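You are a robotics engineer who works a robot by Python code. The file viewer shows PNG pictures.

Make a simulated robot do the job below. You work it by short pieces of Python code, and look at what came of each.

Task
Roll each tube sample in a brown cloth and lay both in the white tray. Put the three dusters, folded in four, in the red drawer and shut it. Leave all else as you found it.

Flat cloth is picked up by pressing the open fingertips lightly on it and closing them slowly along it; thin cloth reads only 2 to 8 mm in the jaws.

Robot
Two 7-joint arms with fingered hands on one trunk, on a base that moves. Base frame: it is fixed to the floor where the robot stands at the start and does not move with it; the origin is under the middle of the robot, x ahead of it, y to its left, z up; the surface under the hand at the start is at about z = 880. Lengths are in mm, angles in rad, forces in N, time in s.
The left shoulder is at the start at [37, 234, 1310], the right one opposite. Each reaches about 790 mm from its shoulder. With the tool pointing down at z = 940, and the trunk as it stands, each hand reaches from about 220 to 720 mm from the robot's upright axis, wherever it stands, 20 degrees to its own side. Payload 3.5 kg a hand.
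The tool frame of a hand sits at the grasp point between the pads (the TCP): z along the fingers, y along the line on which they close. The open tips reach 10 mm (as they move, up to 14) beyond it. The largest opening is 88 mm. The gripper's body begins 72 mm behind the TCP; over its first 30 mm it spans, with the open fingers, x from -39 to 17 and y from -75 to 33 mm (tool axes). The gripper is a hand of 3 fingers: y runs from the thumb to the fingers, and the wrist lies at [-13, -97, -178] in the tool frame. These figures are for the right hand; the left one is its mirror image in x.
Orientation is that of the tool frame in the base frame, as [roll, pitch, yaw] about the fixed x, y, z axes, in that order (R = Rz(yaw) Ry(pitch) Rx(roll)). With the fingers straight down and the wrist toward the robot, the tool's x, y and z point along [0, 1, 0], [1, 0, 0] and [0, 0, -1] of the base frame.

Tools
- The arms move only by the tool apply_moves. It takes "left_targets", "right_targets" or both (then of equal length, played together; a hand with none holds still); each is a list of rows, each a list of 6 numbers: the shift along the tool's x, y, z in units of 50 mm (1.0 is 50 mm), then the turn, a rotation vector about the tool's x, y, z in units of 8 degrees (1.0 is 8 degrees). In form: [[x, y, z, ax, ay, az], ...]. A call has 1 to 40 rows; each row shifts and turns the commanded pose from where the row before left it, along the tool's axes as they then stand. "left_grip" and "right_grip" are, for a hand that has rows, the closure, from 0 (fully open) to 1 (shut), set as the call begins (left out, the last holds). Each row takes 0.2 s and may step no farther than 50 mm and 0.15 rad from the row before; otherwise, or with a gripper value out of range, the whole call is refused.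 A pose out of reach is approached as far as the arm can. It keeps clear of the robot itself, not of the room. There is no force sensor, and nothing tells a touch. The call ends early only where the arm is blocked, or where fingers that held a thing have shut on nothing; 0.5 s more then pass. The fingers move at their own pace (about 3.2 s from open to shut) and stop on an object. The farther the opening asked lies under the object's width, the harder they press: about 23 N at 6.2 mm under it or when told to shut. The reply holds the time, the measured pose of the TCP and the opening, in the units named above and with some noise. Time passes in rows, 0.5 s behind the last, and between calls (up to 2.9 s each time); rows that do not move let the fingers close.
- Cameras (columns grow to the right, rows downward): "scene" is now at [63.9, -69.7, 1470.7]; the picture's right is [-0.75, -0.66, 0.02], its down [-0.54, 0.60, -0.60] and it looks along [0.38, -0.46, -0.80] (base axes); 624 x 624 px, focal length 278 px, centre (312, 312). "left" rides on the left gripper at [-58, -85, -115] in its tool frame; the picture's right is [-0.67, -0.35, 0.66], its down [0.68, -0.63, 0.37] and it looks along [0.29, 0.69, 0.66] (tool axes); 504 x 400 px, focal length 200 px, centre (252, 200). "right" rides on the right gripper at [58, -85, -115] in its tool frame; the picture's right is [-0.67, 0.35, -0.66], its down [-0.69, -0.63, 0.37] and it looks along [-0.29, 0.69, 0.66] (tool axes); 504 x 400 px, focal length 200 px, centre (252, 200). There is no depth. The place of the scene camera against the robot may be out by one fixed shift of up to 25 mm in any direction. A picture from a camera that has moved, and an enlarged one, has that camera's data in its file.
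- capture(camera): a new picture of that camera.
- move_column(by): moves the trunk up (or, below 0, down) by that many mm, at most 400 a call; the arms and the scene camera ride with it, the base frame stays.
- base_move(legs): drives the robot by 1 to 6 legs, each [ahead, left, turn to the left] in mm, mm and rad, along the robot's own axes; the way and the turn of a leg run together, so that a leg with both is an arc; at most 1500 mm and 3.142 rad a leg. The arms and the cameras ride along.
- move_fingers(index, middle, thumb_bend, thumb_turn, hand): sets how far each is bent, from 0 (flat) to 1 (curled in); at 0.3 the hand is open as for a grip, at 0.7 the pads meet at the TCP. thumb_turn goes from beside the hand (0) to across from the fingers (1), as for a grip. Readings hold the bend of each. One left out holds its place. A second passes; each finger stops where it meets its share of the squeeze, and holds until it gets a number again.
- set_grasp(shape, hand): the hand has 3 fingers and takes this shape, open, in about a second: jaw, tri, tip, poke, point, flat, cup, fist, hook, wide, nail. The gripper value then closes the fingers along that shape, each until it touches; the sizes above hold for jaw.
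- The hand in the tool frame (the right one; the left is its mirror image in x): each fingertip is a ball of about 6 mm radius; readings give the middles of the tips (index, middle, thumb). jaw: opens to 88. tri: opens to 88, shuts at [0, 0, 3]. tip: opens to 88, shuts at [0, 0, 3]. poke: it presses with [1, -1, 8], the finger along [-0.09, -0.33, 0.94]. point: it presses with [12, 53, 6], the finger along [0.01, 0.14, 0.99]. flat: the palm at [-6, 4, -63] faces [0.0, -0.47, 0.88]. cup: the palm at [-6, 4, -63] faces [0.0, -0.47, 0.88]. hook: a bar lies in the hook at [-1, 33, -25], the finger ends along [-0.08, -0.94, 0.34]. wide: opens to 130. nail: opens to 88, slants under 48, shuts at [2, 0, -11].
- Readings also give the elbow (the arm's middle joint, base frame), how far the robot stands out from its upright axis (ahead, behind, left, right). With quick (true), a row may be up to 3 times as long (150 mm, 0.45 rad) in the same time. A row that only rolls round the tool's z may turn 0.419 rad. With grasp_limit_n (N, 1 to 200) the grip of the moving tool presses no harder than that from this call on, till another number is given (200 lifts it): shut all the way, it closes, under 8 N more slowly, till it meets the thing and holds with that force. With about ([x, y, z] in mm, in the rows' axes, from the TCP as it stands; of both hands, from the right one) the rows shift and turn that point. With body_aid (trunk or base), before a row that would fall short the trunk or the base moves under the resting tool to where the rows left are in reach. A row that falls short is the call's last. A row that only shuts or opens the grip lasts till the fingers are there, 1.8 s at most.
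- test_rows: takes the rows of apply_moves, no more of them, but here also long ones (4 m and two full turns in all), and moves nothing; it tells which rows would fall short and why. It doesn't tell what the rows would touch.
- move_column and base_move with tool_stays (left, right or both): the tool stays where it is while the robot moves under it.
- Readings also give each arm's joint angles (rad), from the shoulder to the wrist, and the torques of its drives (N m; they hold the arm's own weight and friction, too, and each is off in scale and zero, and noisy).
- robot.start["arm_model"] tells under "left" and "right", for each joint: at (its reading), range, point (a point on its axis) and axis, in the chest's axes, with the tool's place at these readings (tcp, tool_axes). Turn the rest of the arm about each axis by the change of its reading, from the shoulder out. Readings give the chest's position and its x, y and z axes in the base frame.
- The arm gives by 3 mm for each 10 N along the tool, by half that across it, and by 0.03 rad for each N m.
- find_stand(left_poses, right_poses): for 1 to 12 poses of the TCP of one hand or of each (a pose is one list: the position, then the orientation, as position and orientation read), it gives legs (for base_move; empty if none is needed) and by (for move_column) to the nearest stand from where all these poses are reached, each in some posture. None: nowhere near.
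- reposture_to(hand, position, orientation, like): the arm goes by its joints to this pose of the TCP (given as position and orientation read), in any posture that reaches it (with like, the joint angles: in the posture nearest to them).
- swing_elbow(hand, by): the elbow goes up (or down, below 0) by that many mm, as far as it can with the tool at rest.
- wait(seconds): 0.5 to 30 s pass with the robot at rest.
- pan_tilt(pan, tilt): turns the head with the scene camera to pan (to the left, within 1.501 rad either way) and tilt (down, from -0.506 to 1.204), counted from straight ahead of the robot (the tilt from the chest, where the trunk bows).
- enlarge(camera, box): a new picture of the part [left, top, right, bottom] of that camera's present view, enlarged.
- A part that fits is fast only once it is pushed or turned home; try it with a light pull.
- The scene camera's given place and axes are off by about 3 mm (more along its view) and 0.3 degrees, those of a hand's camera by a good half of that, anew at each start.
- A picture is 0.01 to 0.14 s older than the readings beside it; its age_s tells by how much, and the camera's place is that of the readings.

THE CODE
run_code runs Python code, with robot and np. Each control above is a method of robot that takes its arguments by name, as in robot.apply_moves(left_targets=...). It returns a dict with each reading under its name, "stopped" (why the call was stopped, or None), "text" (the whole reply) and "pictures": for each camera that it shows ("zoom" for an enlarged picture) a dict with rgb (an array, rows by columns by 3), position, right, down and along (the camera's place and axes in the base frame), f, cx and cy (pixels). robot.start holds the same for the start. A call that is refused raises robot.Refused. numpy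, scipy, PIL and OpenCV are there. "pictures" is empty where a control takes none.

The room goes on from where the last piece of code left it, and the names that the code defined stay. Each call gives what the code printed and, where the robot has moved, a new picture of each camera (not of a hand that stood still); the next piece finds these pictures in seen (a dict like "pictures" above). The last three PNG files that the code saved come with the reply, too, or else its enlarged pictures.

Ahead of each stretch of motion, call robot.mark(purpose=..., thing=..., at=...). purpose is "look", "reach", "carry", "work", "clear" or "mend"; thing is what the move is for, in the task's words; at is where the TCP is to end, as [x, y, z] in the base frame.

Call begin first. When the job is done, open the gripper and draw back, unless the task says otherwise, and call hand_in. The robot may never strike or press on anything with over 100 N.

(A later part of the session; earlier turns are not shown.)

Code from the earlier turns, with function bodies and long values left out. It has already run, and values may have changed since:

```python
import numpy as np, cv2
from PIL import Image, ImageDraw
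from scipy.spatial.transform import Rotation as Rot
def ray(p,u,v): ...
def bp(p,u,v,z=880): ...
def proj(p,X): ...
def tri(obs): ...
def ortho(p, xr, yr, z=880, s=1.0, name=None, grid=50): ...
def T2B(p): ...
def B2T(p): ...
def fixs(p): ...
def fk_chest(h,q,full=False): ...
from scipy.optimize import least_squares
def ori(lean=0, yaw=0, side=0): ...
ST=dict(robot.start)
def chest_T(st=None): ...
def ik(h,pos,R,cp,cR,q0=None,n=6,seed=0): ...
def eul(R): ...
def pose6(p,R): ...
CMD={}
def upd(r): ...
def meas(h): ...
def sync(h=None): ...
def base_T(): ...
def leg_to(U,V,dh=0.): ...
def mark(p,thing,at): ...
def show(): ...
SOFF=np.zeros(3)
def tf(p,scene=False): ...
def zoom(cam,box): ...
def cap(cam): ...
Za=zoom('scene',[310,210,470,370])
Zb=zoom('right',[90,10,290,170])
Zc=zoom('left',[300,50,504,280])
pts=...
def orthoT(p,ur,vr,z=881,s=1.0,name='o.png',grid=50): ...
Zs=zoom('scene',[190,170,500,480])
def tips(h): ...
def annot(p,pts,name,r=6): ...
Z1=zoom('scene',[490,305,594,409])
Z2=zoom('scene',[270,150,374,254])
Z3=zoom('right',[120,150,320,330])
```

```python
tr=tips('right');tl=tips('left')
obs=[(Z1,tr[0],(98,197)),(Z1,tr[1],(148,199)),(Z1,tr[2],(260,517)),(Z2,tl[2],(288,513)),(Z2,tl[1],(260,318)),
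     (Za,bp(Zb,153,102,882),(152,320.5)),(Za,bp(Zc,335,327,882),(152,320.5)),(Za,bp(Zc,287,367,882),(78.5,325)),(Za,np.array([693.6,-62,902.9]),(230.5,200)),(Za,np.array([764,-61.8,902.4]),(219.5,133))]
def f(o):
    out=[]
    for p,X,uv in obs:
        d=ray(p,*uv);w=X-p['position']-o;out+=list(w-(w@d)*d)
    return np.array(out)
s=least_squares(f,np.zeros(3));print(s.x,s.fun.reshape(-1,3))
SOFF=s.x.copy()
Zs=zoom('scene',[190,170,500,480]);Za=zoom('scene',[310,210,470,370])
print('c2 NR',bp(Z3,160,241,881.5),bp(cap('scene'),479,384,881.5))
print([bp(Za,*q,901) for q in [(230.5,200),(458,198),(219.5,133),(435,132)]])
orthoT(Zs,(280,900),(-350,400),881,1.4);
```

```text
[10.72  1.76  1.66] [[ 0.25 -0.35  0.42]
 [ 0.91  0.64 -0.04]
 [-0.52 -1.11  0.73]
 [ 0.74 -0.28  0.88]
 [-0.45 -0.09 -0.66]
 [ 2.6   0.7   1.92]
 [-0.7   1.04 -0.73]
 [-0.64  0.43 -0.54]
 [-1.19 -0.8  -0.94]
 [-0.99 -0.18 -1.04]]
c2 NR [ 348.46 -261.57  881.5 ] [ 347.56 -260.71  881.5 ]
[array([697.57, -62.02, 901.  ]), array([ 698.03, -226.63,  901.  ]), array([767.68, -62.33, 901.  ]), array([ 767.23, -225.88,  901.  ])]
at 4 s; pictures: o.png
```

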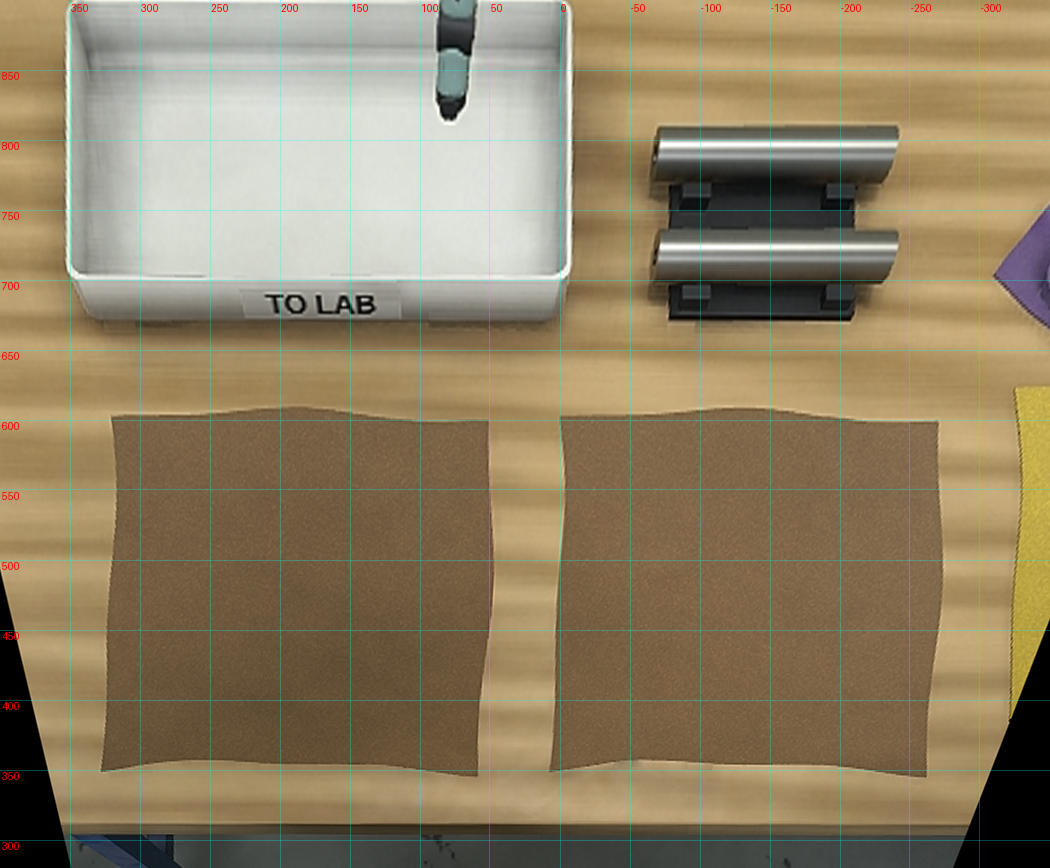

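```python
from scipy.spatial.transform import Slerp
def ang(Ra,Rb): return np.linalg.norm(Rot.from_matrix(Ra.T@Rb).as_rotvec())
def lerp(a,b,t):
    return a[0]+(b[0]-a[0])*t, a[1]@Rot.from_rotvec(Rot.from_matrix(a[1].T@b[1]).as_rotvec()*t).as_matrix()
def plan(segs,start=None):
    # segs: list of dict(L=(p,R),R=(p,R),v=mm/row,w=rad/row,n=min rows)
    cur=dict(start or CMD);hs=[h for h,k in(('left','L'),('right','R')) if any(k in s for s in segs)]
    out={h:[] for h in hs}
    for s in segs:
        tg={}
        for h in hs:
            t=s.get('L' if h=='left' else 'R')
            tg[h]=cur[h] if t is None else (np.array(t[0],float),cur[h][1] if t[1] is None else t[1])
        n=max([s.get('n',1)]+[int(np.ceil(max(np.linalg.norm(tg[h][0]-cur[h][0])/s.get('v',40),ang(cur[h][1],tg[h][1])/s.get('w',0.13))-1e-6)) for h in hs])
        for h in hs:
            out[h]+=[lerp(cur[h],tg[h],(i+1)/n) for i in range(n)];cur[h]=tg[h]
    return out
def torows(p0,poses):
    rows=[];a=p0
    for b in poses:
        rows.append([float(x) for x in np.r_[a[1].T@(b[0]-a[0])/50,np.degrees(Rot.from_matrix(a[1].T@b[1]).as_rotvec())/8]]);a=b
    return rows
def gv(w): return float(np.clip(1-w/88.,0,1))
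def run(P,gl=None,gr=None,**kw):
    n=max(len(v) for v in P.values());r=None
    for i in range(0,n,40):
        a=dict(kw)
        for h in P:
            a[h+'_targets']=torows(CMD[h],P[h][i:i+40])
            g=gl if h=='left' else gr
            if g is not None and i==0: a[h+'_grip']=g
        r=upd(robot.apply_moves(**a))
        for h in P: CMD[h]=P[h][i:i+40][-1]
        if r.get('stopped'):
            print(r['text'][:600]);sync();break
    for h in P:
        p,R=meas(h);print(h,'at',p,'err',p-CMD[h][0],'aerr',round(ang(R,CMD[h][1]),3),'w',ST[h+'_grip_width'],'rows',n)
    return r
def go(segs,gl=None,gr=None,**kw): return run(plan(segs),gl,gr,**kw)
def test(segs):
    P=plan([dict(s,v=1e9,w=10,n=1) for s in segs])
    r=robot.test_rows(**{h+'_targets':torows(CMD[h],P[h]) for h in P});print(r['text']);return r
test([dict(R=((640,-150,1000),ori(15))),dict(R=((697,-144,903),ori(15))),dict(R=((697,-144,970),ori(15))),dict(R=((440,188,960),ori(10))),dict(R=((440,188,898),ori(10))),dict(R=((375,100,890),ori(0)))])
test([dict(L=((400,380,1000),ori(0))),dict(L=((375,280,890),ori(0))),dict(L=((470,280,905),ori(-25))),dict(L=((360,190,865),ori(24))),dict(L=((580,190,865),ori(24))),dict(L=((795,170,905),ori(25)))]);
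```

```text
every row is in reach
right fingertips at the last pose, as now bent (base frame): [[433.0, -51.0, 889.0], [429.0, -65.0, 888.0], [339.0, -21.0, 890.0]]
left hand would fall short: row 6 (row 6: the arm is stretched; short by 62.0 mm and 0.0 rad; the last pose is in reach with the trunk moved by -200.0 mm; with body_aid the robot looks for a place from which the rows are in reach)
left fingertips at the last pose, as now bent (base frame): [[844.0, -142.0, 926.0], [850.0, -130.0, 925.0], [762.0, -106.0, 885.0]]
at 4 s; pictures: scene
```

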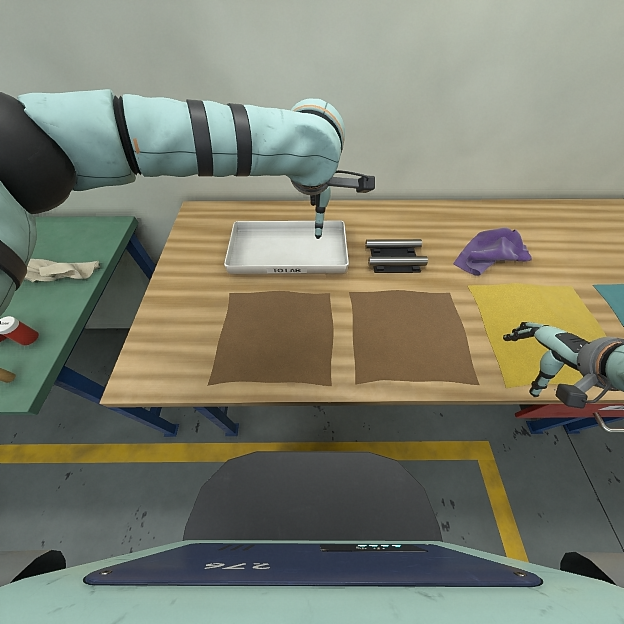

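```python
mark('reach','tube sample',(697,-144,903))
sync()
r=go([dict(R=((640,-160,985),ori(10)),L=((430,370,1010),ori(0))),dict(R=((689,-144,945),ori(10)),L=((400,390,985),ori(0)),v=30)],gl=gv(40),gr=gv(50))
show()
Z1=zoom('scene',[340,205,444,309]);Z2=zoom('right',[100,110,352,310])
```

```text
left at [399.48 391.68 986.  ] err [-0.52  1.68  1.  ] aerr 0.006 w 38.9 rows 12
right at [ 687.8  -143.88  946.4 ] err [-1.2   0.12  1.4 ] aerr 0.002 w 50.5 rows 12
base [ 36.04 105.21  -0.01] chest [  18.45  104.21 1287.8 ] bow 1.5 t 7.9 out [700.0, 250.0, 590.0, 440.0]
left [399.48 391.68 986.  ] z [ 0.01 -0.   -1.  ] y [ 1.   -0.    0.01] w 38.9 q [ 1.14  1.53 -1.71  2.4   0.66 -1.1   1.96] elb [ 190.96  618.92 1323.  ]
right [ 687.8  -143.88  946.4 ] z [ 0.17 -0.   -0.99] y [ 0.99 -0.    0.17] w 50.5 q [ 0.84  0.63 -0.75  1.14  0.76 -0.94  0.93] elb [ 295.34 -265.54 1141.  ]
at 8 s; pictures: scene, right, left, 029_zoom.png, 030_zoom.png
```

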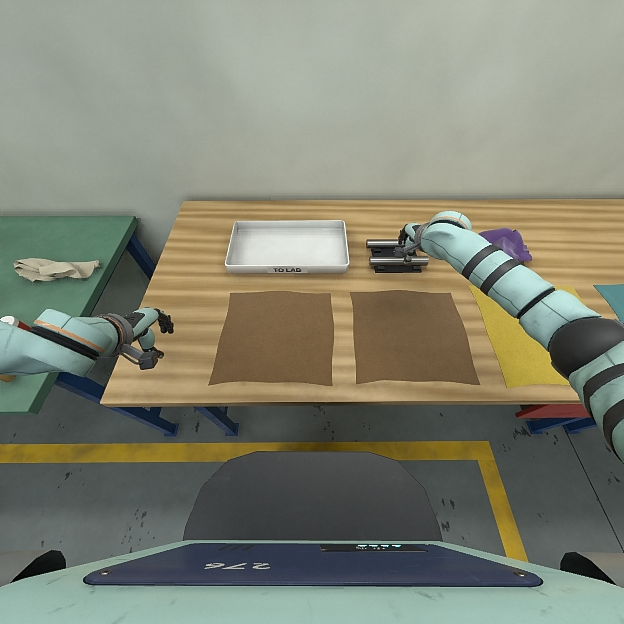

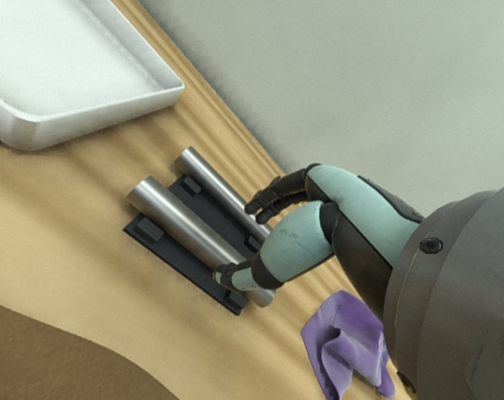

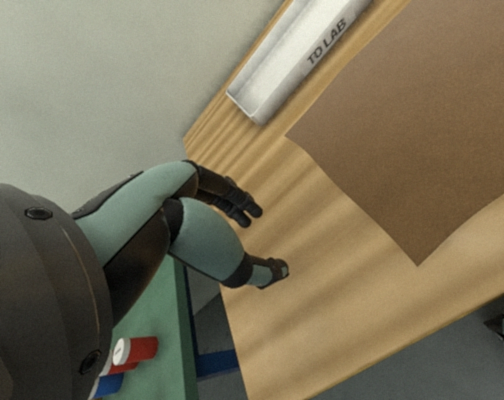

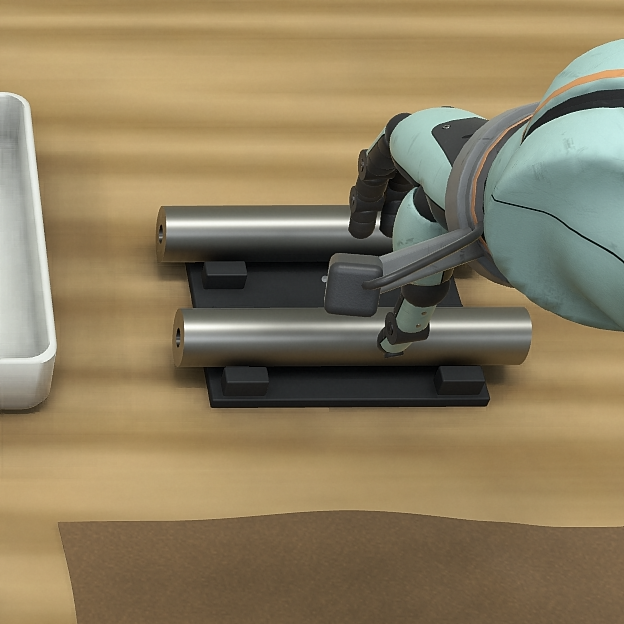

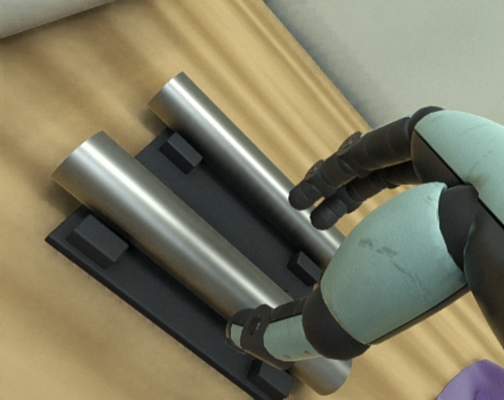

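```python
print(tri([(Z1,178,337),(Z2,78,153)]),tri([(Z1,528,336),(Z2,336,380)]),tri([(Z1,161,235),(Z2,166,88)]))
X,_=tri([(Z1,178,337),(Z2,78,153)])
print('dia',np.hypot(103-53,131-177)/Z2['f']*((X-Z2['position'])@Z2['along']), 58/Z1['f']*((X-Z1['position'])@Z1['along']))
print(tri([(Z1,211,403),(Z2,47,238)]))
print(ST['right_fingertips'],ST['left_fingertips'])
Lc=cap('left');Sc=cap('scene')
print(tri([(Lc,418,266),(Sc,208,385)]),tri([(Lc,285,136),(Sc,229.5,293)]))
```

```text
(array([701.65, -63.01, 896.51]), array([0.21, 0.21])) (array([ 694.13, -224.28,  902.36]), array([1.14, 1.14])) (array([771.49, -63.2 , 897.41]), array([0.51, 0.51]))
dia 28.12233005116613 27.406409535383215
(array([674.67, -78.52, 879.74]), array([0.66, 0.66]))
[[4.8, 30.6, 3.3], [-9.4, 31.4, 3.1], [0.0, -32.4, 2.0]] [[-4.8, 24.9, 4.1], [9.2, 25.2, 3.6], [0.0, -27.0, 3.0]]
(array([347.41, 326.59, 886.67]), array([0.78, 0.78])) (array([599.86, 320.08, 882.17]), array([1.8, 1.8]))
at 8 s; pictures: none, as the robot has not moved
```

```python
r=go([dict(R=((697.5,-143,901.5),ori(10)),v=18)])
r=go([dict(R=CMD['right'],n=1)],gr=1.0,grasp_limit_n=20)
print(ST['right_fingertips'])
mark('carry','tube sample',(440,189,898))
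r=go([dict(R=((695,-143,925),ori(10)),v=12),dict(R=((680,-130,960),ori(10)),v=25)])
print(ST['right_fingertips'])
Z1=zoom('scene',[335,205,439,309])
```

```text
right at [ 696.5  -142.29  903.3 ] err [-1.    0.71  1.8 ] aerr 0.002 w 50.5 rows 3
right at [ 696.77 -142.73  902.7 ] err [-0.73  0.27  1.2 ] aerr 0.002 w 18.8 rows 1
[[5.7, 15.0, 4.1], [-9.2, 15.8, 3.3], [0.2, -18.2, 2.8]]
right at [ 678.88 -129.94  961.4 ] err [-1.12  0.06  1.4 ] aerr 0.002 w 17.1 rows 4
[[5.7, 15.0, 4.1], [-9.6, 14.2, 2.8], [0.7, -18.9, 3.2]]
at 12 s; pictures: scene, right, 037_zoom.png
```

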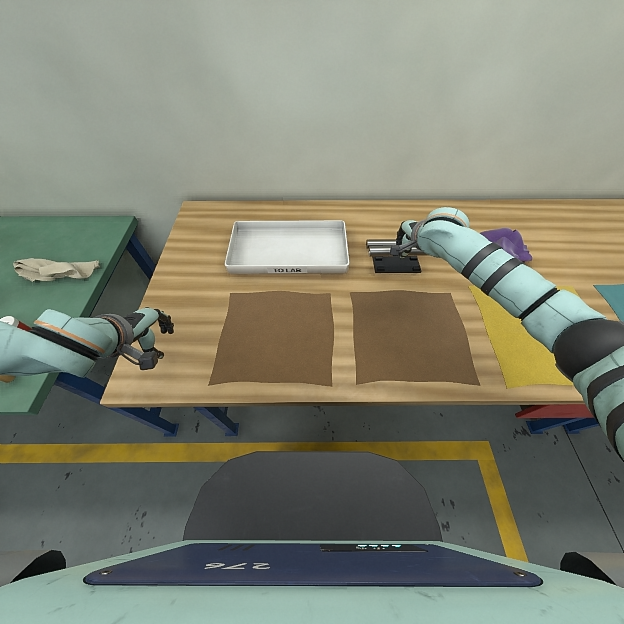

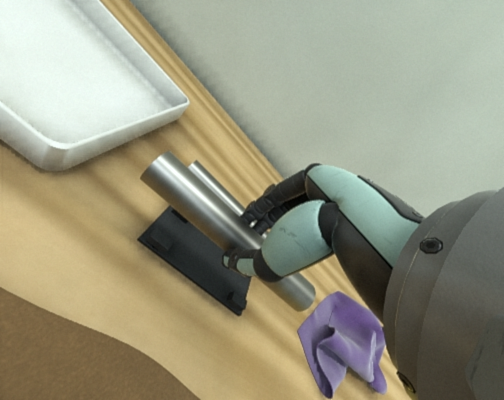

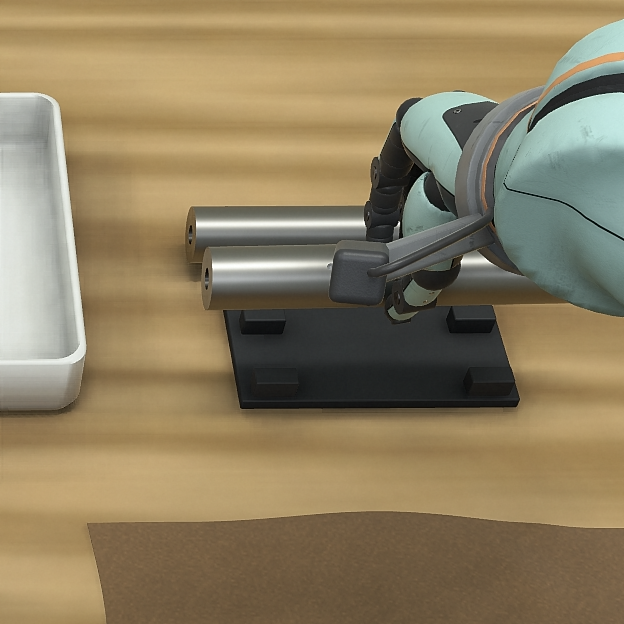

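```python
Z2=zoom('right',[110,130,340,320])
annot(Z2,tips('right'),'a1.png')
print(Z2['f'],Z2['cx'],Z2['cy'])
```

```text
421.8 308.8 147.4
at 12 s; pictures: a1.png
```

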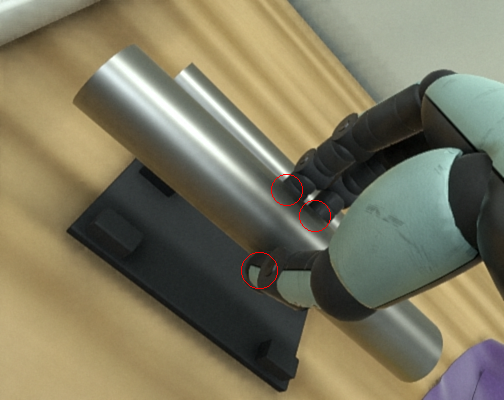

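```python
def fitcyl(sil,p0,r0=13.7,fixr=False):
    # sil: list of (pic,(u,v)) silhouette points; axis roughly along V
    def f(x):
        a=np.array([x[2],1,x[3]]);a/=np.linalg.norm(a);c=np.array([x[0],p0[1],x[1]]);o=[]
        for p,uv in sil:
            d=ray(p,*uv);n=np.cross(a,d);n/=np.linalg.norm(n);o.append(abs((c-p['position'])@n)-(r0 if fixr else x[4]))
        return np.array(o)
    s=least_squares(f,[p0[0],p0[2],0,0,r0]);return s.x,s.fun
x,res=fitcyl([(Z2,(134,46)),(Z2,(438,331)),(Z2,(74,101)),(Z2,(402,378)),(Z1,(210,247)),(Z1,(330,245)),(Z1,(210,309)),(Z1,(550,304))],(679,-130,958))
print(x,res);p,R=meas('right');print(R.T@(np.array([x[0],-130,x[1]])-p),tips('right'))
print(tri([(Z1,207,278),(Z2,104,73)]))
```

```text
[687.97 948.5   -0.02   0.    13.35] [-0.37 -0.11  0.17  0.06  0.18  0.29 -0.15 -0.08]
[-0.06  6.75 14.27] [[ 694.36 -124.25  959.94]
 [ 693.34 -139.55  961.08]
 [ 660.81 -129.23  955.  ]]
(array([681.86, -50.38, 953.34]), array([0.23, 0.23]))
at 12 s; pictures: none, as the robot has not moved
```

```python
r=go([dict(R=((610,-75,945),ori(10)),v=30),dict(R=((470,140,935),ori(8)),v=38),dict(R=((442,188,920),ori(8)),v=20)])
print(ST['right_fingertips']);show()
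Z1=zoom('scene',[215,290,345,420]);Z2=zoom('left',[330,90,504,260])
annot(Z1,tips('right'),'a1.png');annot(Z2,tips('right'),'a2.png')
```

```text
right at [441.2  188.58 920.2 ] err [-0.8   0.58  0.2 ] aerr 0.007 w 16.8 rows 14
[[5.7, 15.0, 4.1], [-9.6, 14.2, 2.8], [0.7, -18.9, 3.2]]
base [ 36.04 105.21  -0.01] chest [  18.29  105.76 1288.5 ] bow 1.5 t 15.5 out [450.0, 250.0, 590.0, 300.0]
left [399.82 391.92 985.5 ] z [ 0. -0. -1.] y [ 1. -0.  0.] w 38.9 q [ 1.14  1.53 -1.71  2.39  0.66 -1.1   1.96] elb [ 192.25  618.34 1323.  ]
right [441.2  188.58 920.2 ] z [ 0.13 -0.   -0.99] y [0.99 0.   0.13] w 16.8 q [ 0.56 -0.03 -1.02  1.59  0.32 -1.87  1.75] elb [ 218.26  -90.49 1035.  ]
at 16 s; pictures: scene, right, a1.png, a2.png
```

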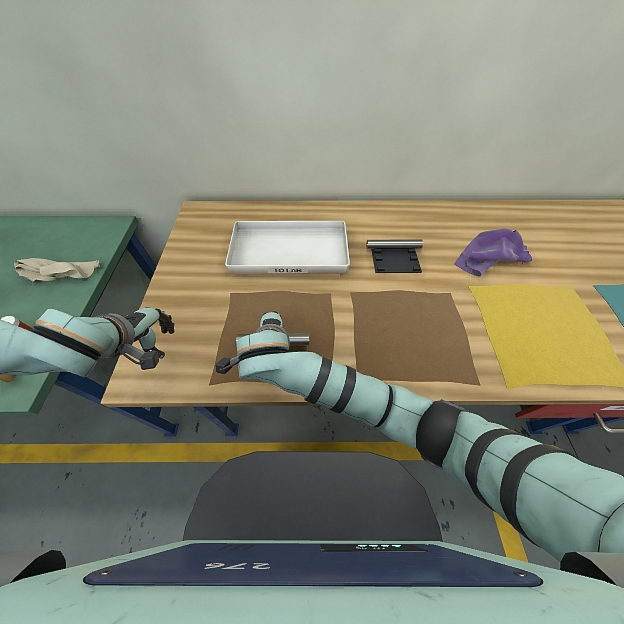

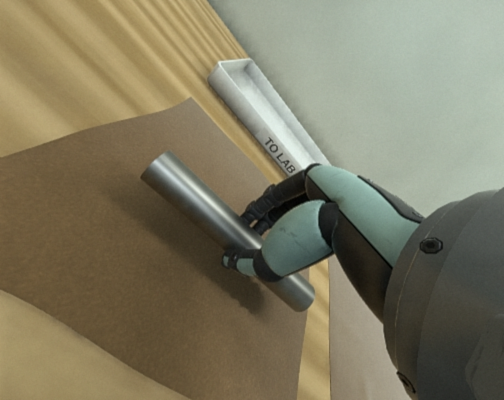

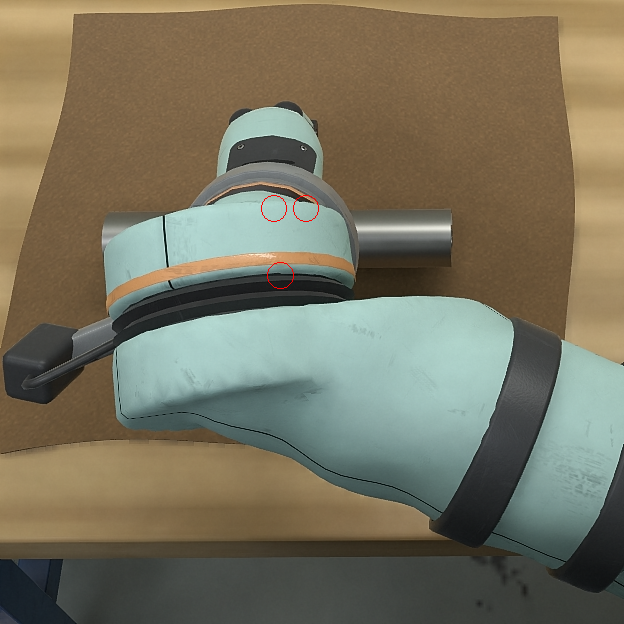

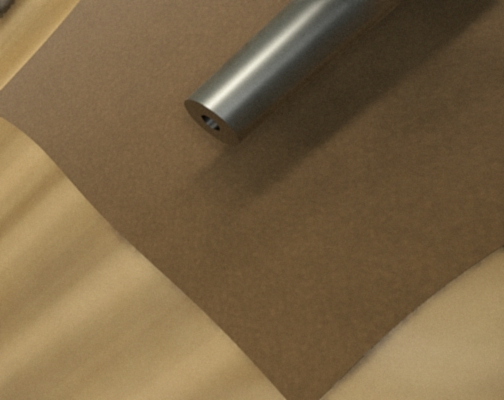

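```python
Rc=tf(seen['right'])
print(tri([(Z2,210,121),(Rc,153,164)]),tri([(Z1,451,238),(Rc,306,300)]))
X,_=tri([(Z2,210,121),(Rc,153,164)]);print(bp(Z1,103,243,X[2]),bp(Z1,451,238,X[2]))
print([bp(Z1,*q,881.5) for q in [(0,453),(120,438),(220,442)]])
```

```text
(array([441.43, 268.62, 913.73]), array([0.05, 0.05])) (array([437.03, 110.29, 922.36]), array([0.7, 0.7]))
[440.95 273.9  913.73] [442.48 110.52 913.73]
[array([351.43, 314.58, 881.5 ]), array([358.05, 261.38, 881.5 ]), array([355.84, 215.75, 881.5 ])]
at 16 s; pictures: none, as the robot has not moved
```

```python
r=go([dict(R=((448,187,905),ori(6)),v=10),dict(R=((448,187,899),ori(6)),v=4)])
print(ST['right_fingertips'])
mark('clear','tube sample',(430,150,945))
r=go([dict(R=CMD['right'],n=3)],gr=gv(42))
Z2=zoom('left',[330,90,504,260])
r=go([dict(R=((445,187,928),ori(4)),v=15)])
Z3=zoom('left',[330,90,504,260]);Z1=zoom('scene',[215,290,345,420])
```

```text
right at [447.5  187.76 899.3 ] err [-0.5   0.76  0.3 ] aerr 0.006 w 16.8 rows 4
[[5.9, 14.6, 3.8], [-9.6, 14.2, 2.8], [0.7, -18.9, 3.2]]
right at [446.83 187.83 899.5 ] err [-1.17  0.83  0.5 ] aerr 0.005 w 41.5 rows 3
right at [443.95 187.81 928.6 ] err [-1.05  0.81  0.6 ] aerr 0.003 w 41.5 rows 2
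at 19 s; pictures: scene, right, 046_zoom.png, 048_zoom.png, 049_zoom.png
```

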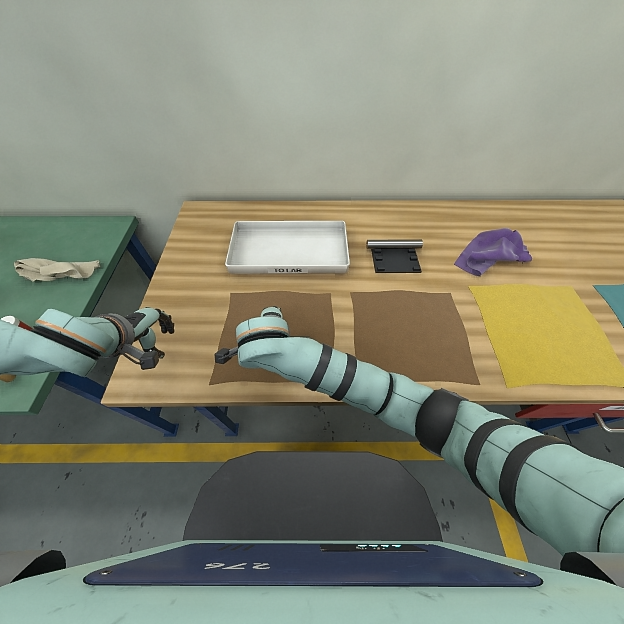

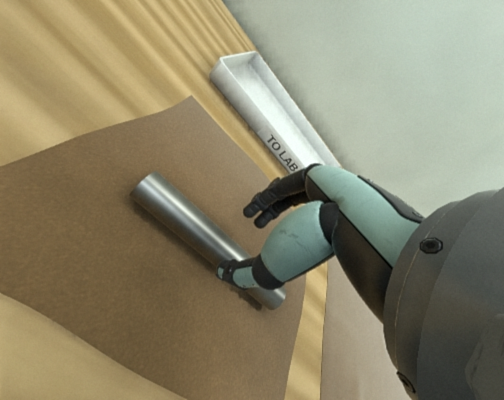

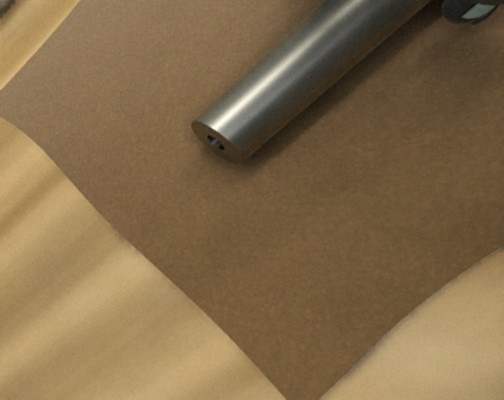

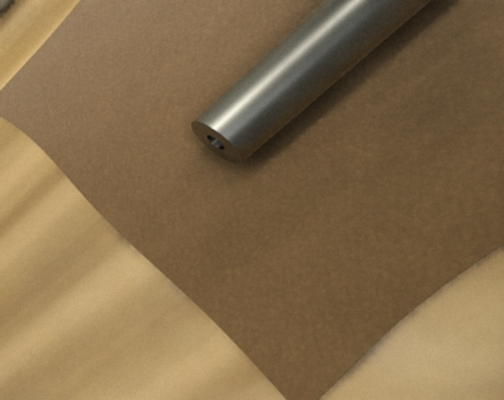

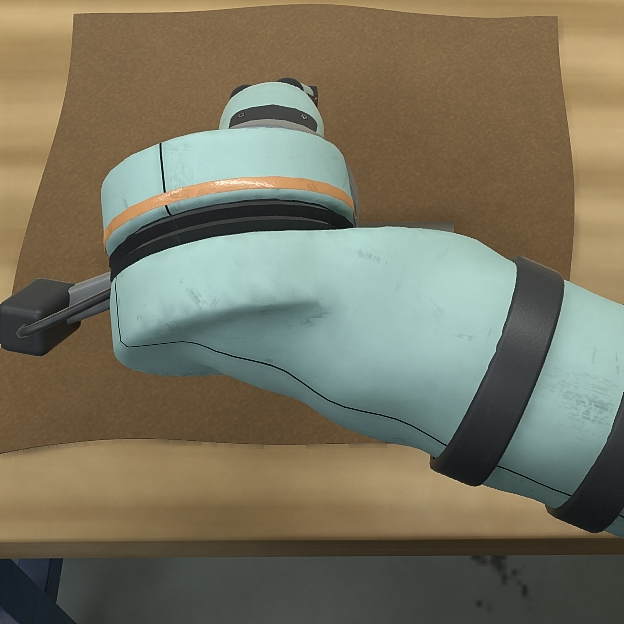

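```python
print(tri([(Z3,215,142),(tf(seen['right']),141,188)]),bp(Z3,215,142,895))
def both(u,z,s,vr,vl,**k): return dict(R=((u,vr,z),ori(0,90,s)),L=((u,vl,z),ori(0,-90,-s)),**k)
segs=[dict(R=((420,130,950),ori(0,35)),L=((390,340,960),ori(0,-40))),both(366,915,0,84,298),both(366,889,0,84,298),both(388,934,10,100,280),both(433,953,25,100,280),both(470,938,40,100,280),both(482,900,45,100,280)]
test(segs);
```

```text
(array([449.08, 265.74, 885.29]), array([1.22, 1.22])) [444.32 268.66 895.  ]
left hand would fall short: row 7 (row 7: the arm is stretched; short by 18.0 mm and 0.035 rad; the last pose is in reach with the trunk moved by -100.0 mm; with body_aid the robot looks for a place from which the rows are in reach)
right hand would fall short: row 7 (row 7: the arm is stretched; short by 35.0 mm and 0.07 rad; the last pose is in reach with the trunk moved by -150.0 mm; with body_aid the robot looks for a place from which the rows are in reach)
left fingertips at the last pose, as now bent (base frame): [[535.0, 71.0, 902.0], [545.0, 67.0, 893.0], [557.0, 118.0, 899.0]]
right fingertips at the last pose, as now bent (base frame): [[489.0, -49.0, 901.0], [499.0, -53.0, 892.0], [474.0, -102.0, 899.0]]
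at 19 s; pictures: scene
```

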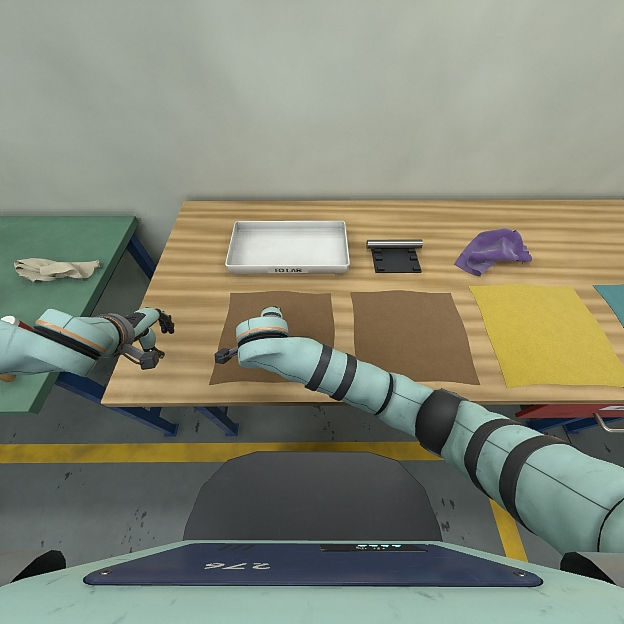

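```python
mark('reach','brown cloth',(366,84,890))
r=upd(robot.move_column(by=-110,tool_stays='both'));show();sync()
segs=[dict(R=((420,130,950),ori(0,35)),L=((390,340,960),ori(0,-40))),both(366,915,0,84,298),both(366,889,0,84,298),both(388,934,10,100,280),both(433,953,25,100,280),both(470,938,35,100,280),both(482,900,40,100,280)]
test(segs);
```

```text
base [ 36.04 105.21  -0.01] chest [  26.72  105.53 1238.8 ] bow 3.2 t 20.8 out [460.0, 250.0, 600.0, 300.0]
left [399.1 392.4 986.5] z [ 0.01 -0.   -1.  ] y [ 1.   -0.    0.01] w 38.9 q [ 1.31  1.67 -1.71  2.51  0.84 -1.12  1.88] elb [ 176.55  623.08 1306.  ]
right [443.92 187.9  929.2 ] z [ 0.07 -0.   -1.  ] y [1.   0.   0.07] w 41.5 q [ 0.62 -0.08 -0.89  1.72  0.51 -2.15  1.75] elb [233.65 -71.83 991.  ]
every row is in reach
left fingertips at the last pose, as now bent (base frame): [[535.0, 69.0, 899.0], [545.0, 64.0, 891.0], [557.0, 116.0, 897.0]]
right fingertips at the last pose, as now bent (base frame): [[490.0, -50.0, 900.0], [501.0, -54.0, 891.0], [475.0, -103.0, 898.0]]
at 21 s; pictures: scene
```

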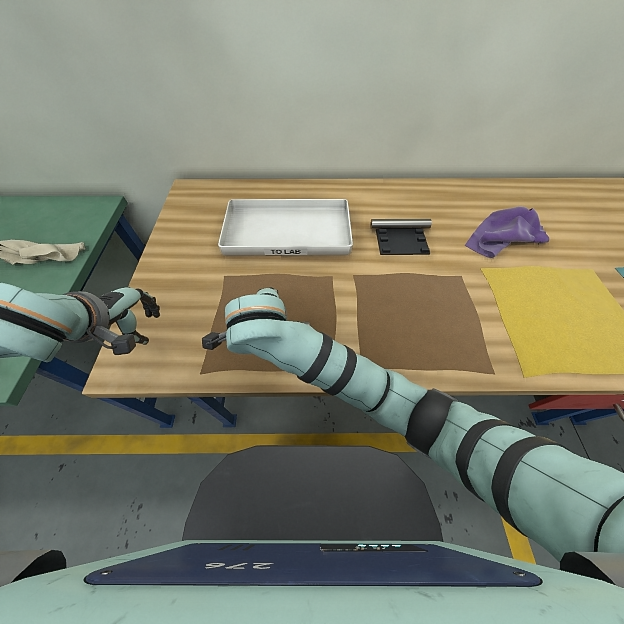

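```python
print(r['text'][:300])
mark('reach','brown cloth',(362,90,890))
r=go([dict(R=((420,140,945),ori(0,35)),L=((390,345,950),ori(0,-40))),dict(R=((362,90,905),ori(0,90)),L=((366,296,905),ori(0,-90)))],gl=gv(34),gr=gv(34))
show();print(tips('left'),tips('right'))
Z1=zoom('scene',[180,270,360,450]);annot(Z1,list(tips('left'))+list(tips('right')),'a1.png')
```

```text
clock: 20.8
left_position: [512.3, 225.4, 986.5]
left_orientation: [3.136, 0.002, 1.208]
left_grip_width: 38.9
left_shape: jaw
left_bend: [0.52, 0.52, 0.53, 1.0]
left_fingertips: [[-4.8, 24.9, 4.1], [9.2, 25.2, 3.6], [0.0, -27.0, 3.0]]
left_joint angles: [1.306, 1.665, -1.705, 2.508, 0.838, -1.117, 
left at [365.83 296.25 904.2 ] err [-0.17  0.25 -0.8 ] aerr 0.009 w 35.1 rows 14
right at [362.2   90.07 904.9 ] err [ 0.2   0.07 -0.1 ] aerr 0.003 w 34.5 rows 14
base [ 36.04 105.21  -0.01] chest [  27.38  104.07 1239.2 ] bow 3.2 t 24.2 out [400.0, 250.0, 480.0, 440.0]
left [365.83 296.25 904.2 ] z [-0.01 -0.   -1.  ] y [ 0. -1.  0.] w 35.1 q [ 1.84  1.04 -2.56  2.09  0.55  0.25  0.47] elb [ 323.05  507.51 1341.  ]
right [362.2   90.07 904.9 ] z [ 0. -0. -1.] y [-0.  1. -0.] w 34.5 q [ 0.71  0.64 -0.98  2.03  1.48 -1.33  0.05] elb [ 268.45 -273.6  1053.  ]
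[[361.24 273.64 901.68]
 [375.24 273.46 901.45]
 [366.38 319.05 902.26]] [[357.18 112.86 901.35]
 [372.58 113.07 901.78]
 [362.12  65.87 902.84]]
at 24 s; pictures: scene, right, left, a1.png
```

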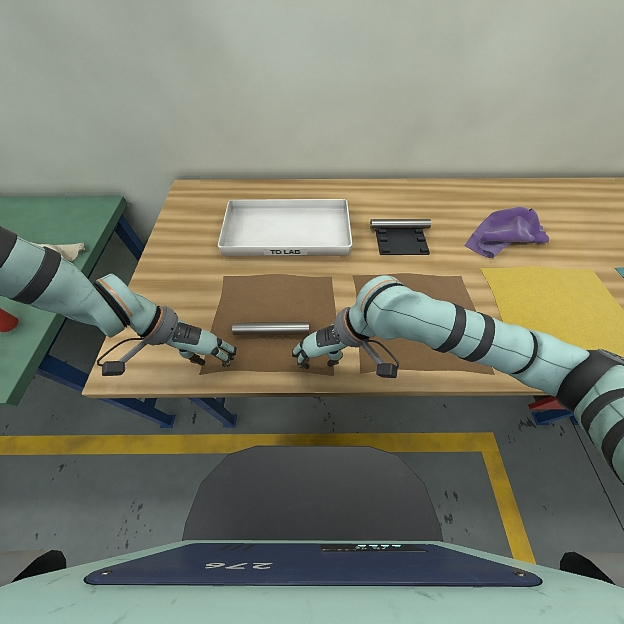

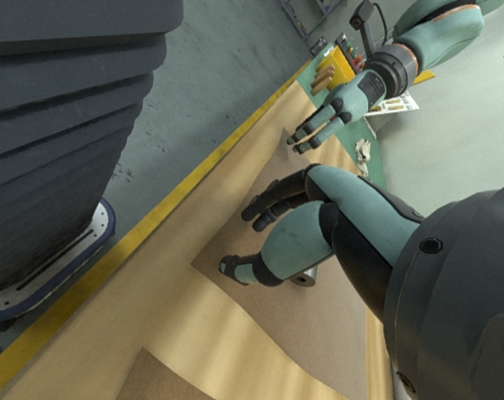

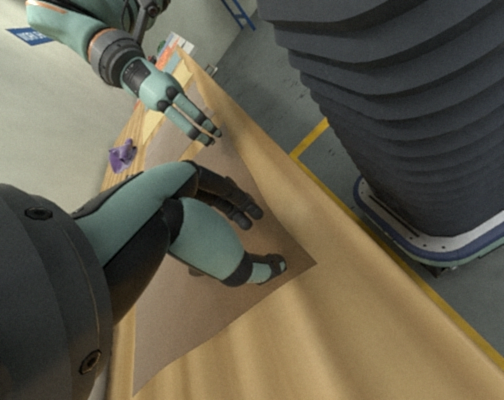

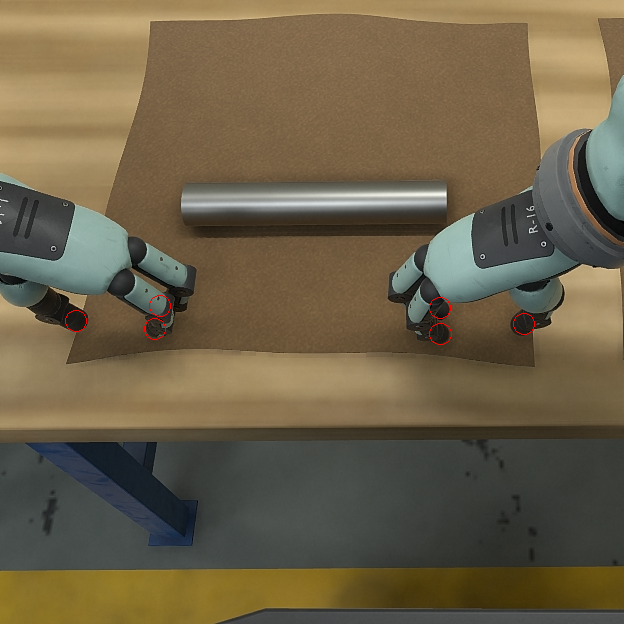

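```python
Zl=zoom('left',[250,210,376,310]);Zr=zoom('right',[140,210,266,310])
print(tri([(Z1,67,364),(tf(seen['left']),317,264)]),tri([(Z1,535,366),(tf(seen['right']),191,264)]))
print(bp(Z1,182,204,895),bp(Z1,447,203,895))
print(ST['left_joint torques'],ST['right_joint torques'])
```

```text
(array([348.23, 328.01, 880.46]), array([0.63, 0.63])) (array([345.88,  59.06, 882.58]), array([0.96, 0.96]))
[445.47 272.5  895.  ] [444.92 109.09 895.  ]
[9.72, 1.62, 2.51, 0.58, 0.08, 0.2, -0.09] [8.92, 1.59, 4.27, 2.85, 0.15, 0.24, 0.09]
at 24 s; pictures: 059_zoom.png, 060_zoom.png
```

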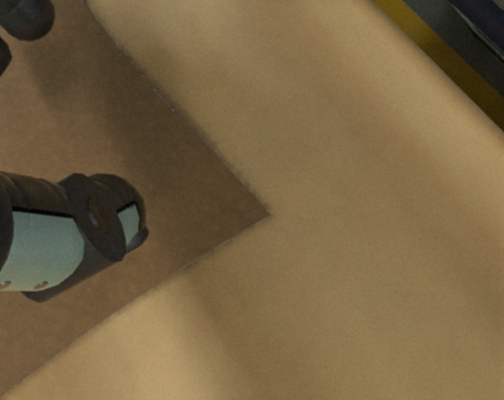

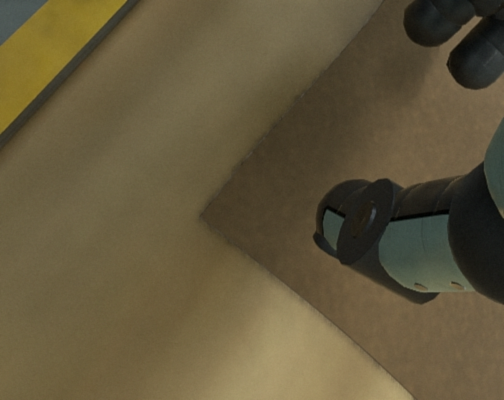

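```python
r=go([dict(R=((362,90,894),None),L=((366,296,894),None),v=6),dict(R=((362,90,888.5),None),L=((366,296,888.5),None),v=3)])
print(ST['left_joint torques'],ST['right_joint torques']);print(tips('left'),tips('right'))
Zl=zoom('left',[200,170,351,290]);Zr=zoom('right',[160,170,311,290])
```

```text
left at [365.61 295.42 890.3 ] err [-0.39 -0.58  1.8 ] aerr 0.009 w 35.7 rows 4
right at [362.06  89.59 890.5 ] err [ 0.06 -0.41  2.  ] aerr 0.002 w 34.5 rows 4
[8.83, 0.99, 0.87, -0.03, -0.11, -0.3, -0.07] [7.63, 2.81, 2.84, 2.05, 0.07, -0.29, 0.03]
[[361.02 272.81 887.78]
 [375.02 272.63 887.55]
 [366.16 318.22 888.36]] [[356.66 112.6  887.14]
 [372.46 112.59 887.44]
 [361.95  65.39 888.36]]
at 26 s; pictures: scene, right, left, 062_zoom.png, 063_zoom.png
```

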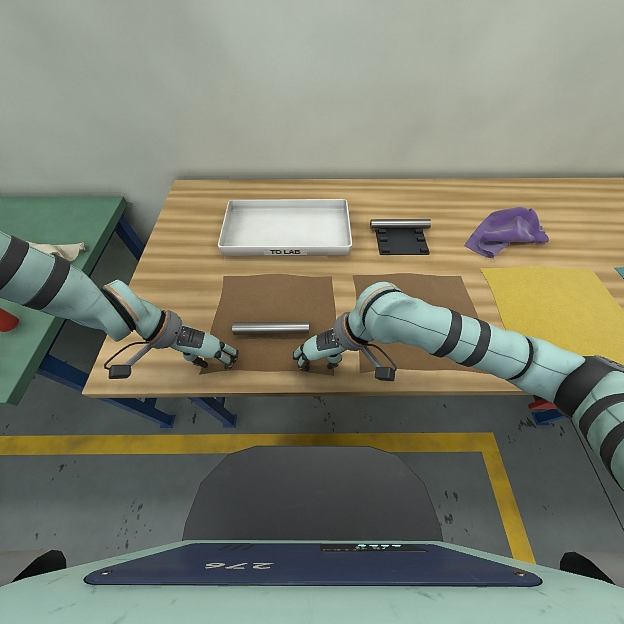

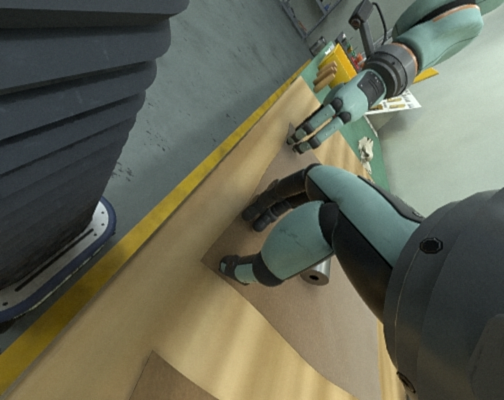

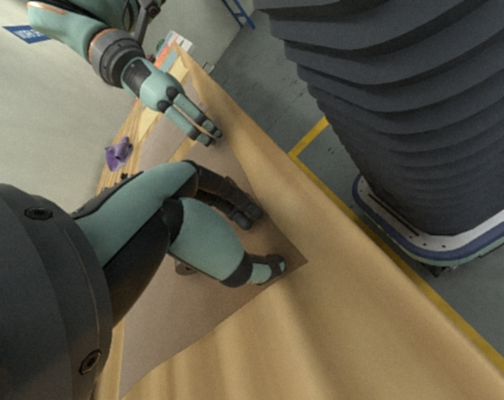

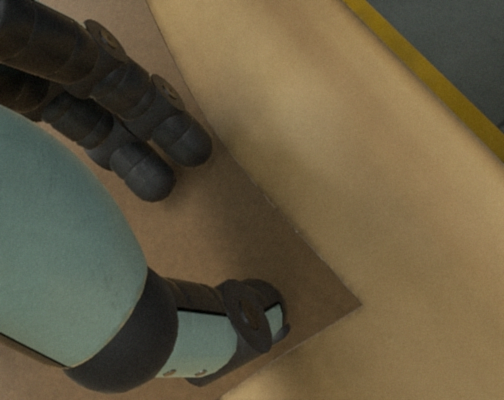

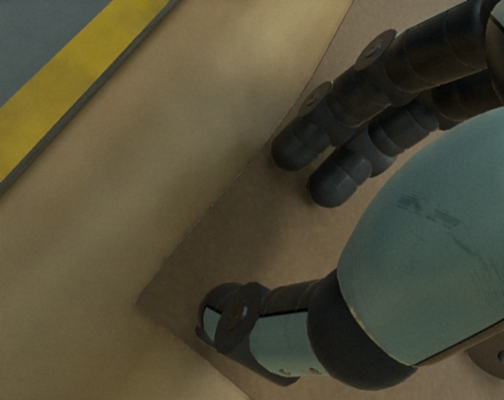

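```python
mark('work','brown cloth',(362,104,889))
r=go([dict(R=((362,92,888),ori(2,90)),L=((366,294,888),ori(2,-90))),dict(R=((362,104,888),ori(0,90)),L=((366,282,888),ori(0,-90)),n=5),dict(n=2,R=((362,104,888),None))],gl=1.0,gr=1.0,grasp_limit_n=200)
print(tips('left'),tips('right'))
Zl=zoom('left',[200,170,351,290]);Zr=zoom('right',[160,170,311,290]);Z1=zoom('scene',[180,270,360,450])
```

```text
left at [365.3  279.58 890.3 ] err [-0.7  -2.42  2.3 ] aerr 0.003 w 11.9 rows 8
right at [361.24 102.75 890.6 ] err [-0.76 -1.25  2.6 ] aerr 0.003 w 0.0 rows 8
[[360.6  276.17 887.41]
 [374.   276.09 887.99]
 [365.77 303.78 889.06]] [[356.24 103.37 887.5 ]
 [370.74 102.94 887.7 ]
 [362.12  93.56 887.49]]
at 28 s; pictures: scene, right, left, 066_zoom.png, 067_zoom.png, 068_zoom.png
```

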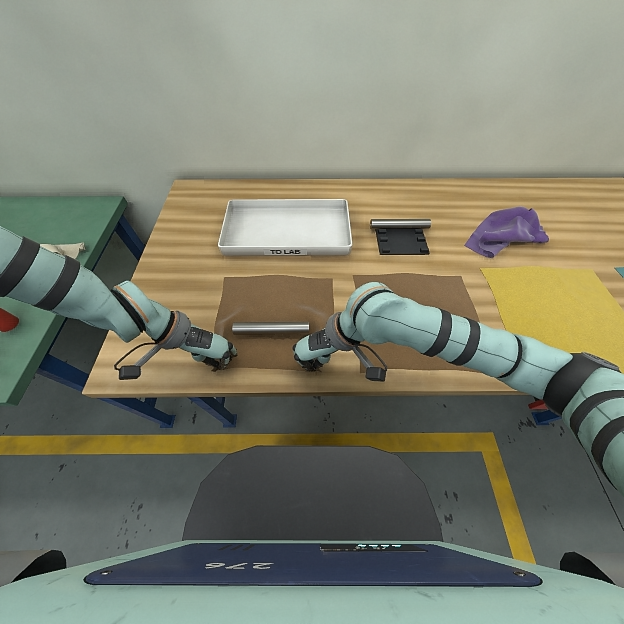

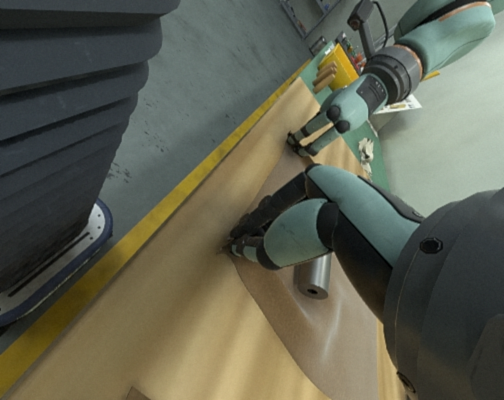

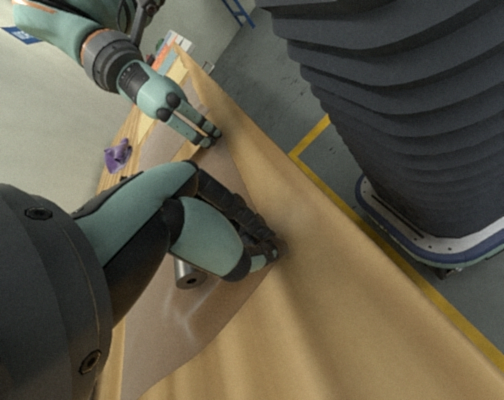

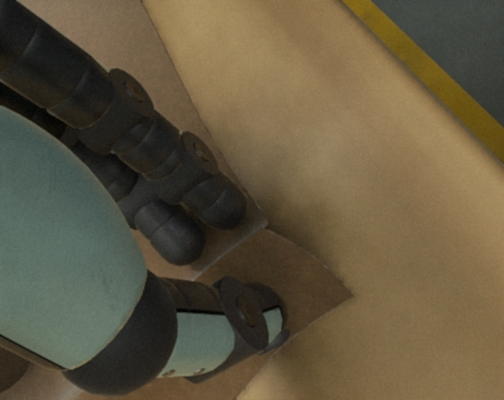

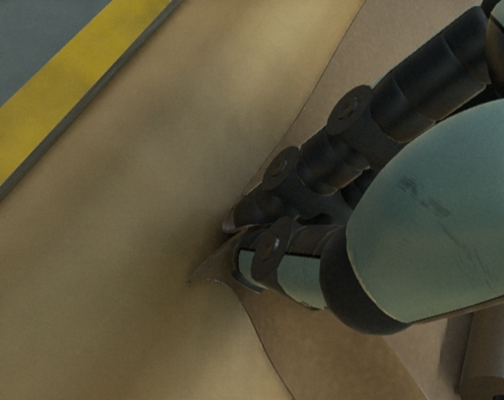

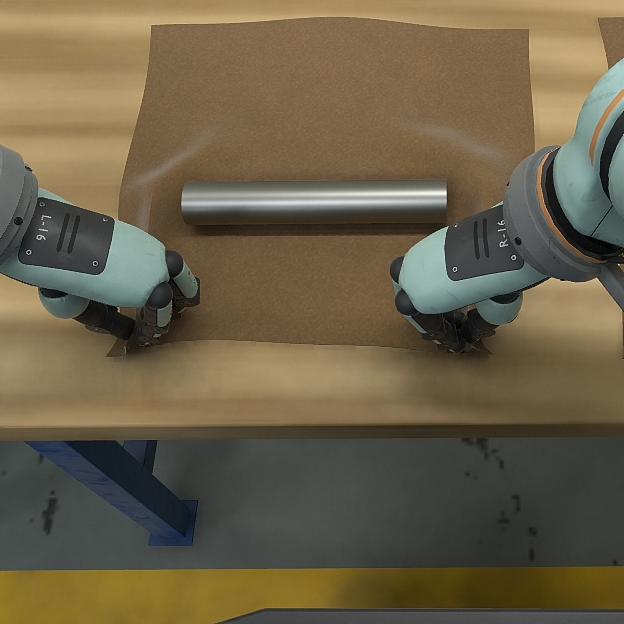

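```python
r=go([dict(L=((366,284,889.8),None),R=((362,104,889.8),None),n=1),dict(n=3,L=((366,284,889.8),None))],gl=1.0)
print(tips('left'),tips('right'),ST['left_bend'],ST['right_bend'])
Zl=zoom('left',[200,170,351,290])
```

```text
left at [365.92 283.03 890.2 ] err [-0.08 -0.97  0.4 ] aerr 0.002 w 0.0 rows 4
right at [361.64 103.66 890.5 ] err [-0.36 -0.34  0.7 ] aerr 0.003 w 0.0 rows 4
[[361.02 286.62 889.11]
 [376.01 285.94 887.38]
 [367.5  294.63 889.39]] [[356.14 102.98 886.6 ]
 [371.14 103.84 887.6 ]
 [363.02  95.66 887.79]] [0.72, 0.73, 0.63, 1.0] [0.71, 0.72, 0.69, 1.0]
at 29 s; pictures: scene, left, 071_zoom.png
```

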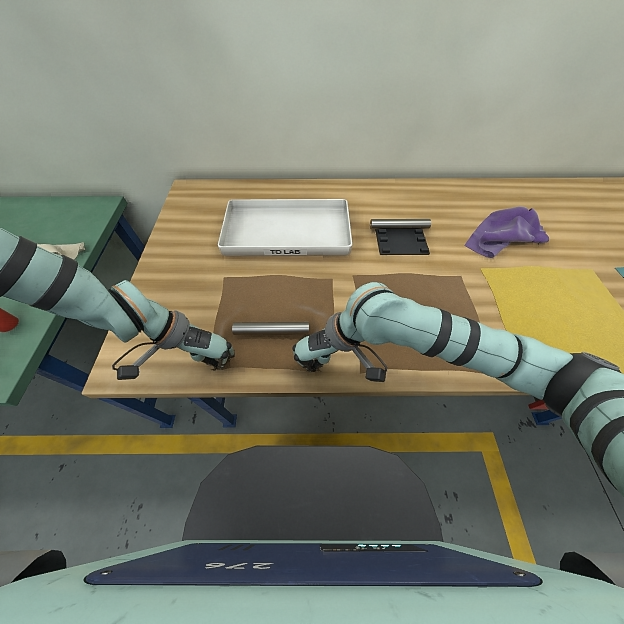

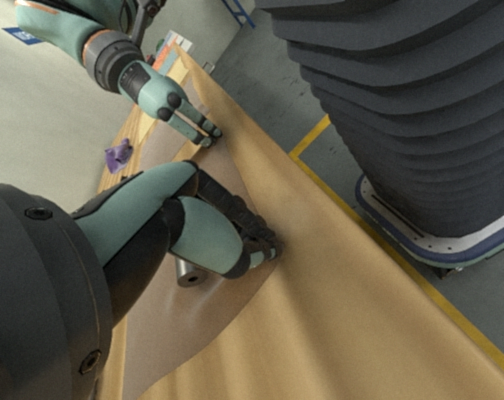

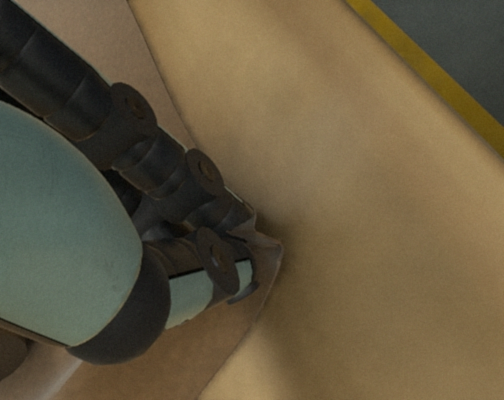

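```python
def invol(uc,L,phi,r=15.,zc=895.):
    f=np.radians(phi);T=np.array([uc-r*np.sin(f),zc-r*np.cos(f)]);return T+(L-r*f)*np.array([-np.cos(f),np.sin(f)])
def flap(phis,uc,L,vr,vl,v=14):
    S=[]
    for ph in phis:
        u,z=invol(uc,L,ph);s=40*min(1,ph/170)
        S.append(dict(R=((u-2,vr,z+4),ori(0,90,s)),L=((u+2,vl,z+4),ori(0,-90,-s)),v=v))
    return S
mark('work','brown cloth',(482,104,900))
r=go(flap([15,30,50,70,90],445,77,104,283))
Z1=zoom('scene',[180,250,360,430])
```

```text
left at [431.53 282.34 951.4 ] err [-0.47 -0.66 -1.04] aerr 0.006 w 0.0 rows 10
right at [427.57 103.52 952.6 ] err [-0.43 -0.48  0.16] aerr 0.004 w 0.0 rows 10
at 32 s; pictures: scene, right, left, 074_zoom.png
```

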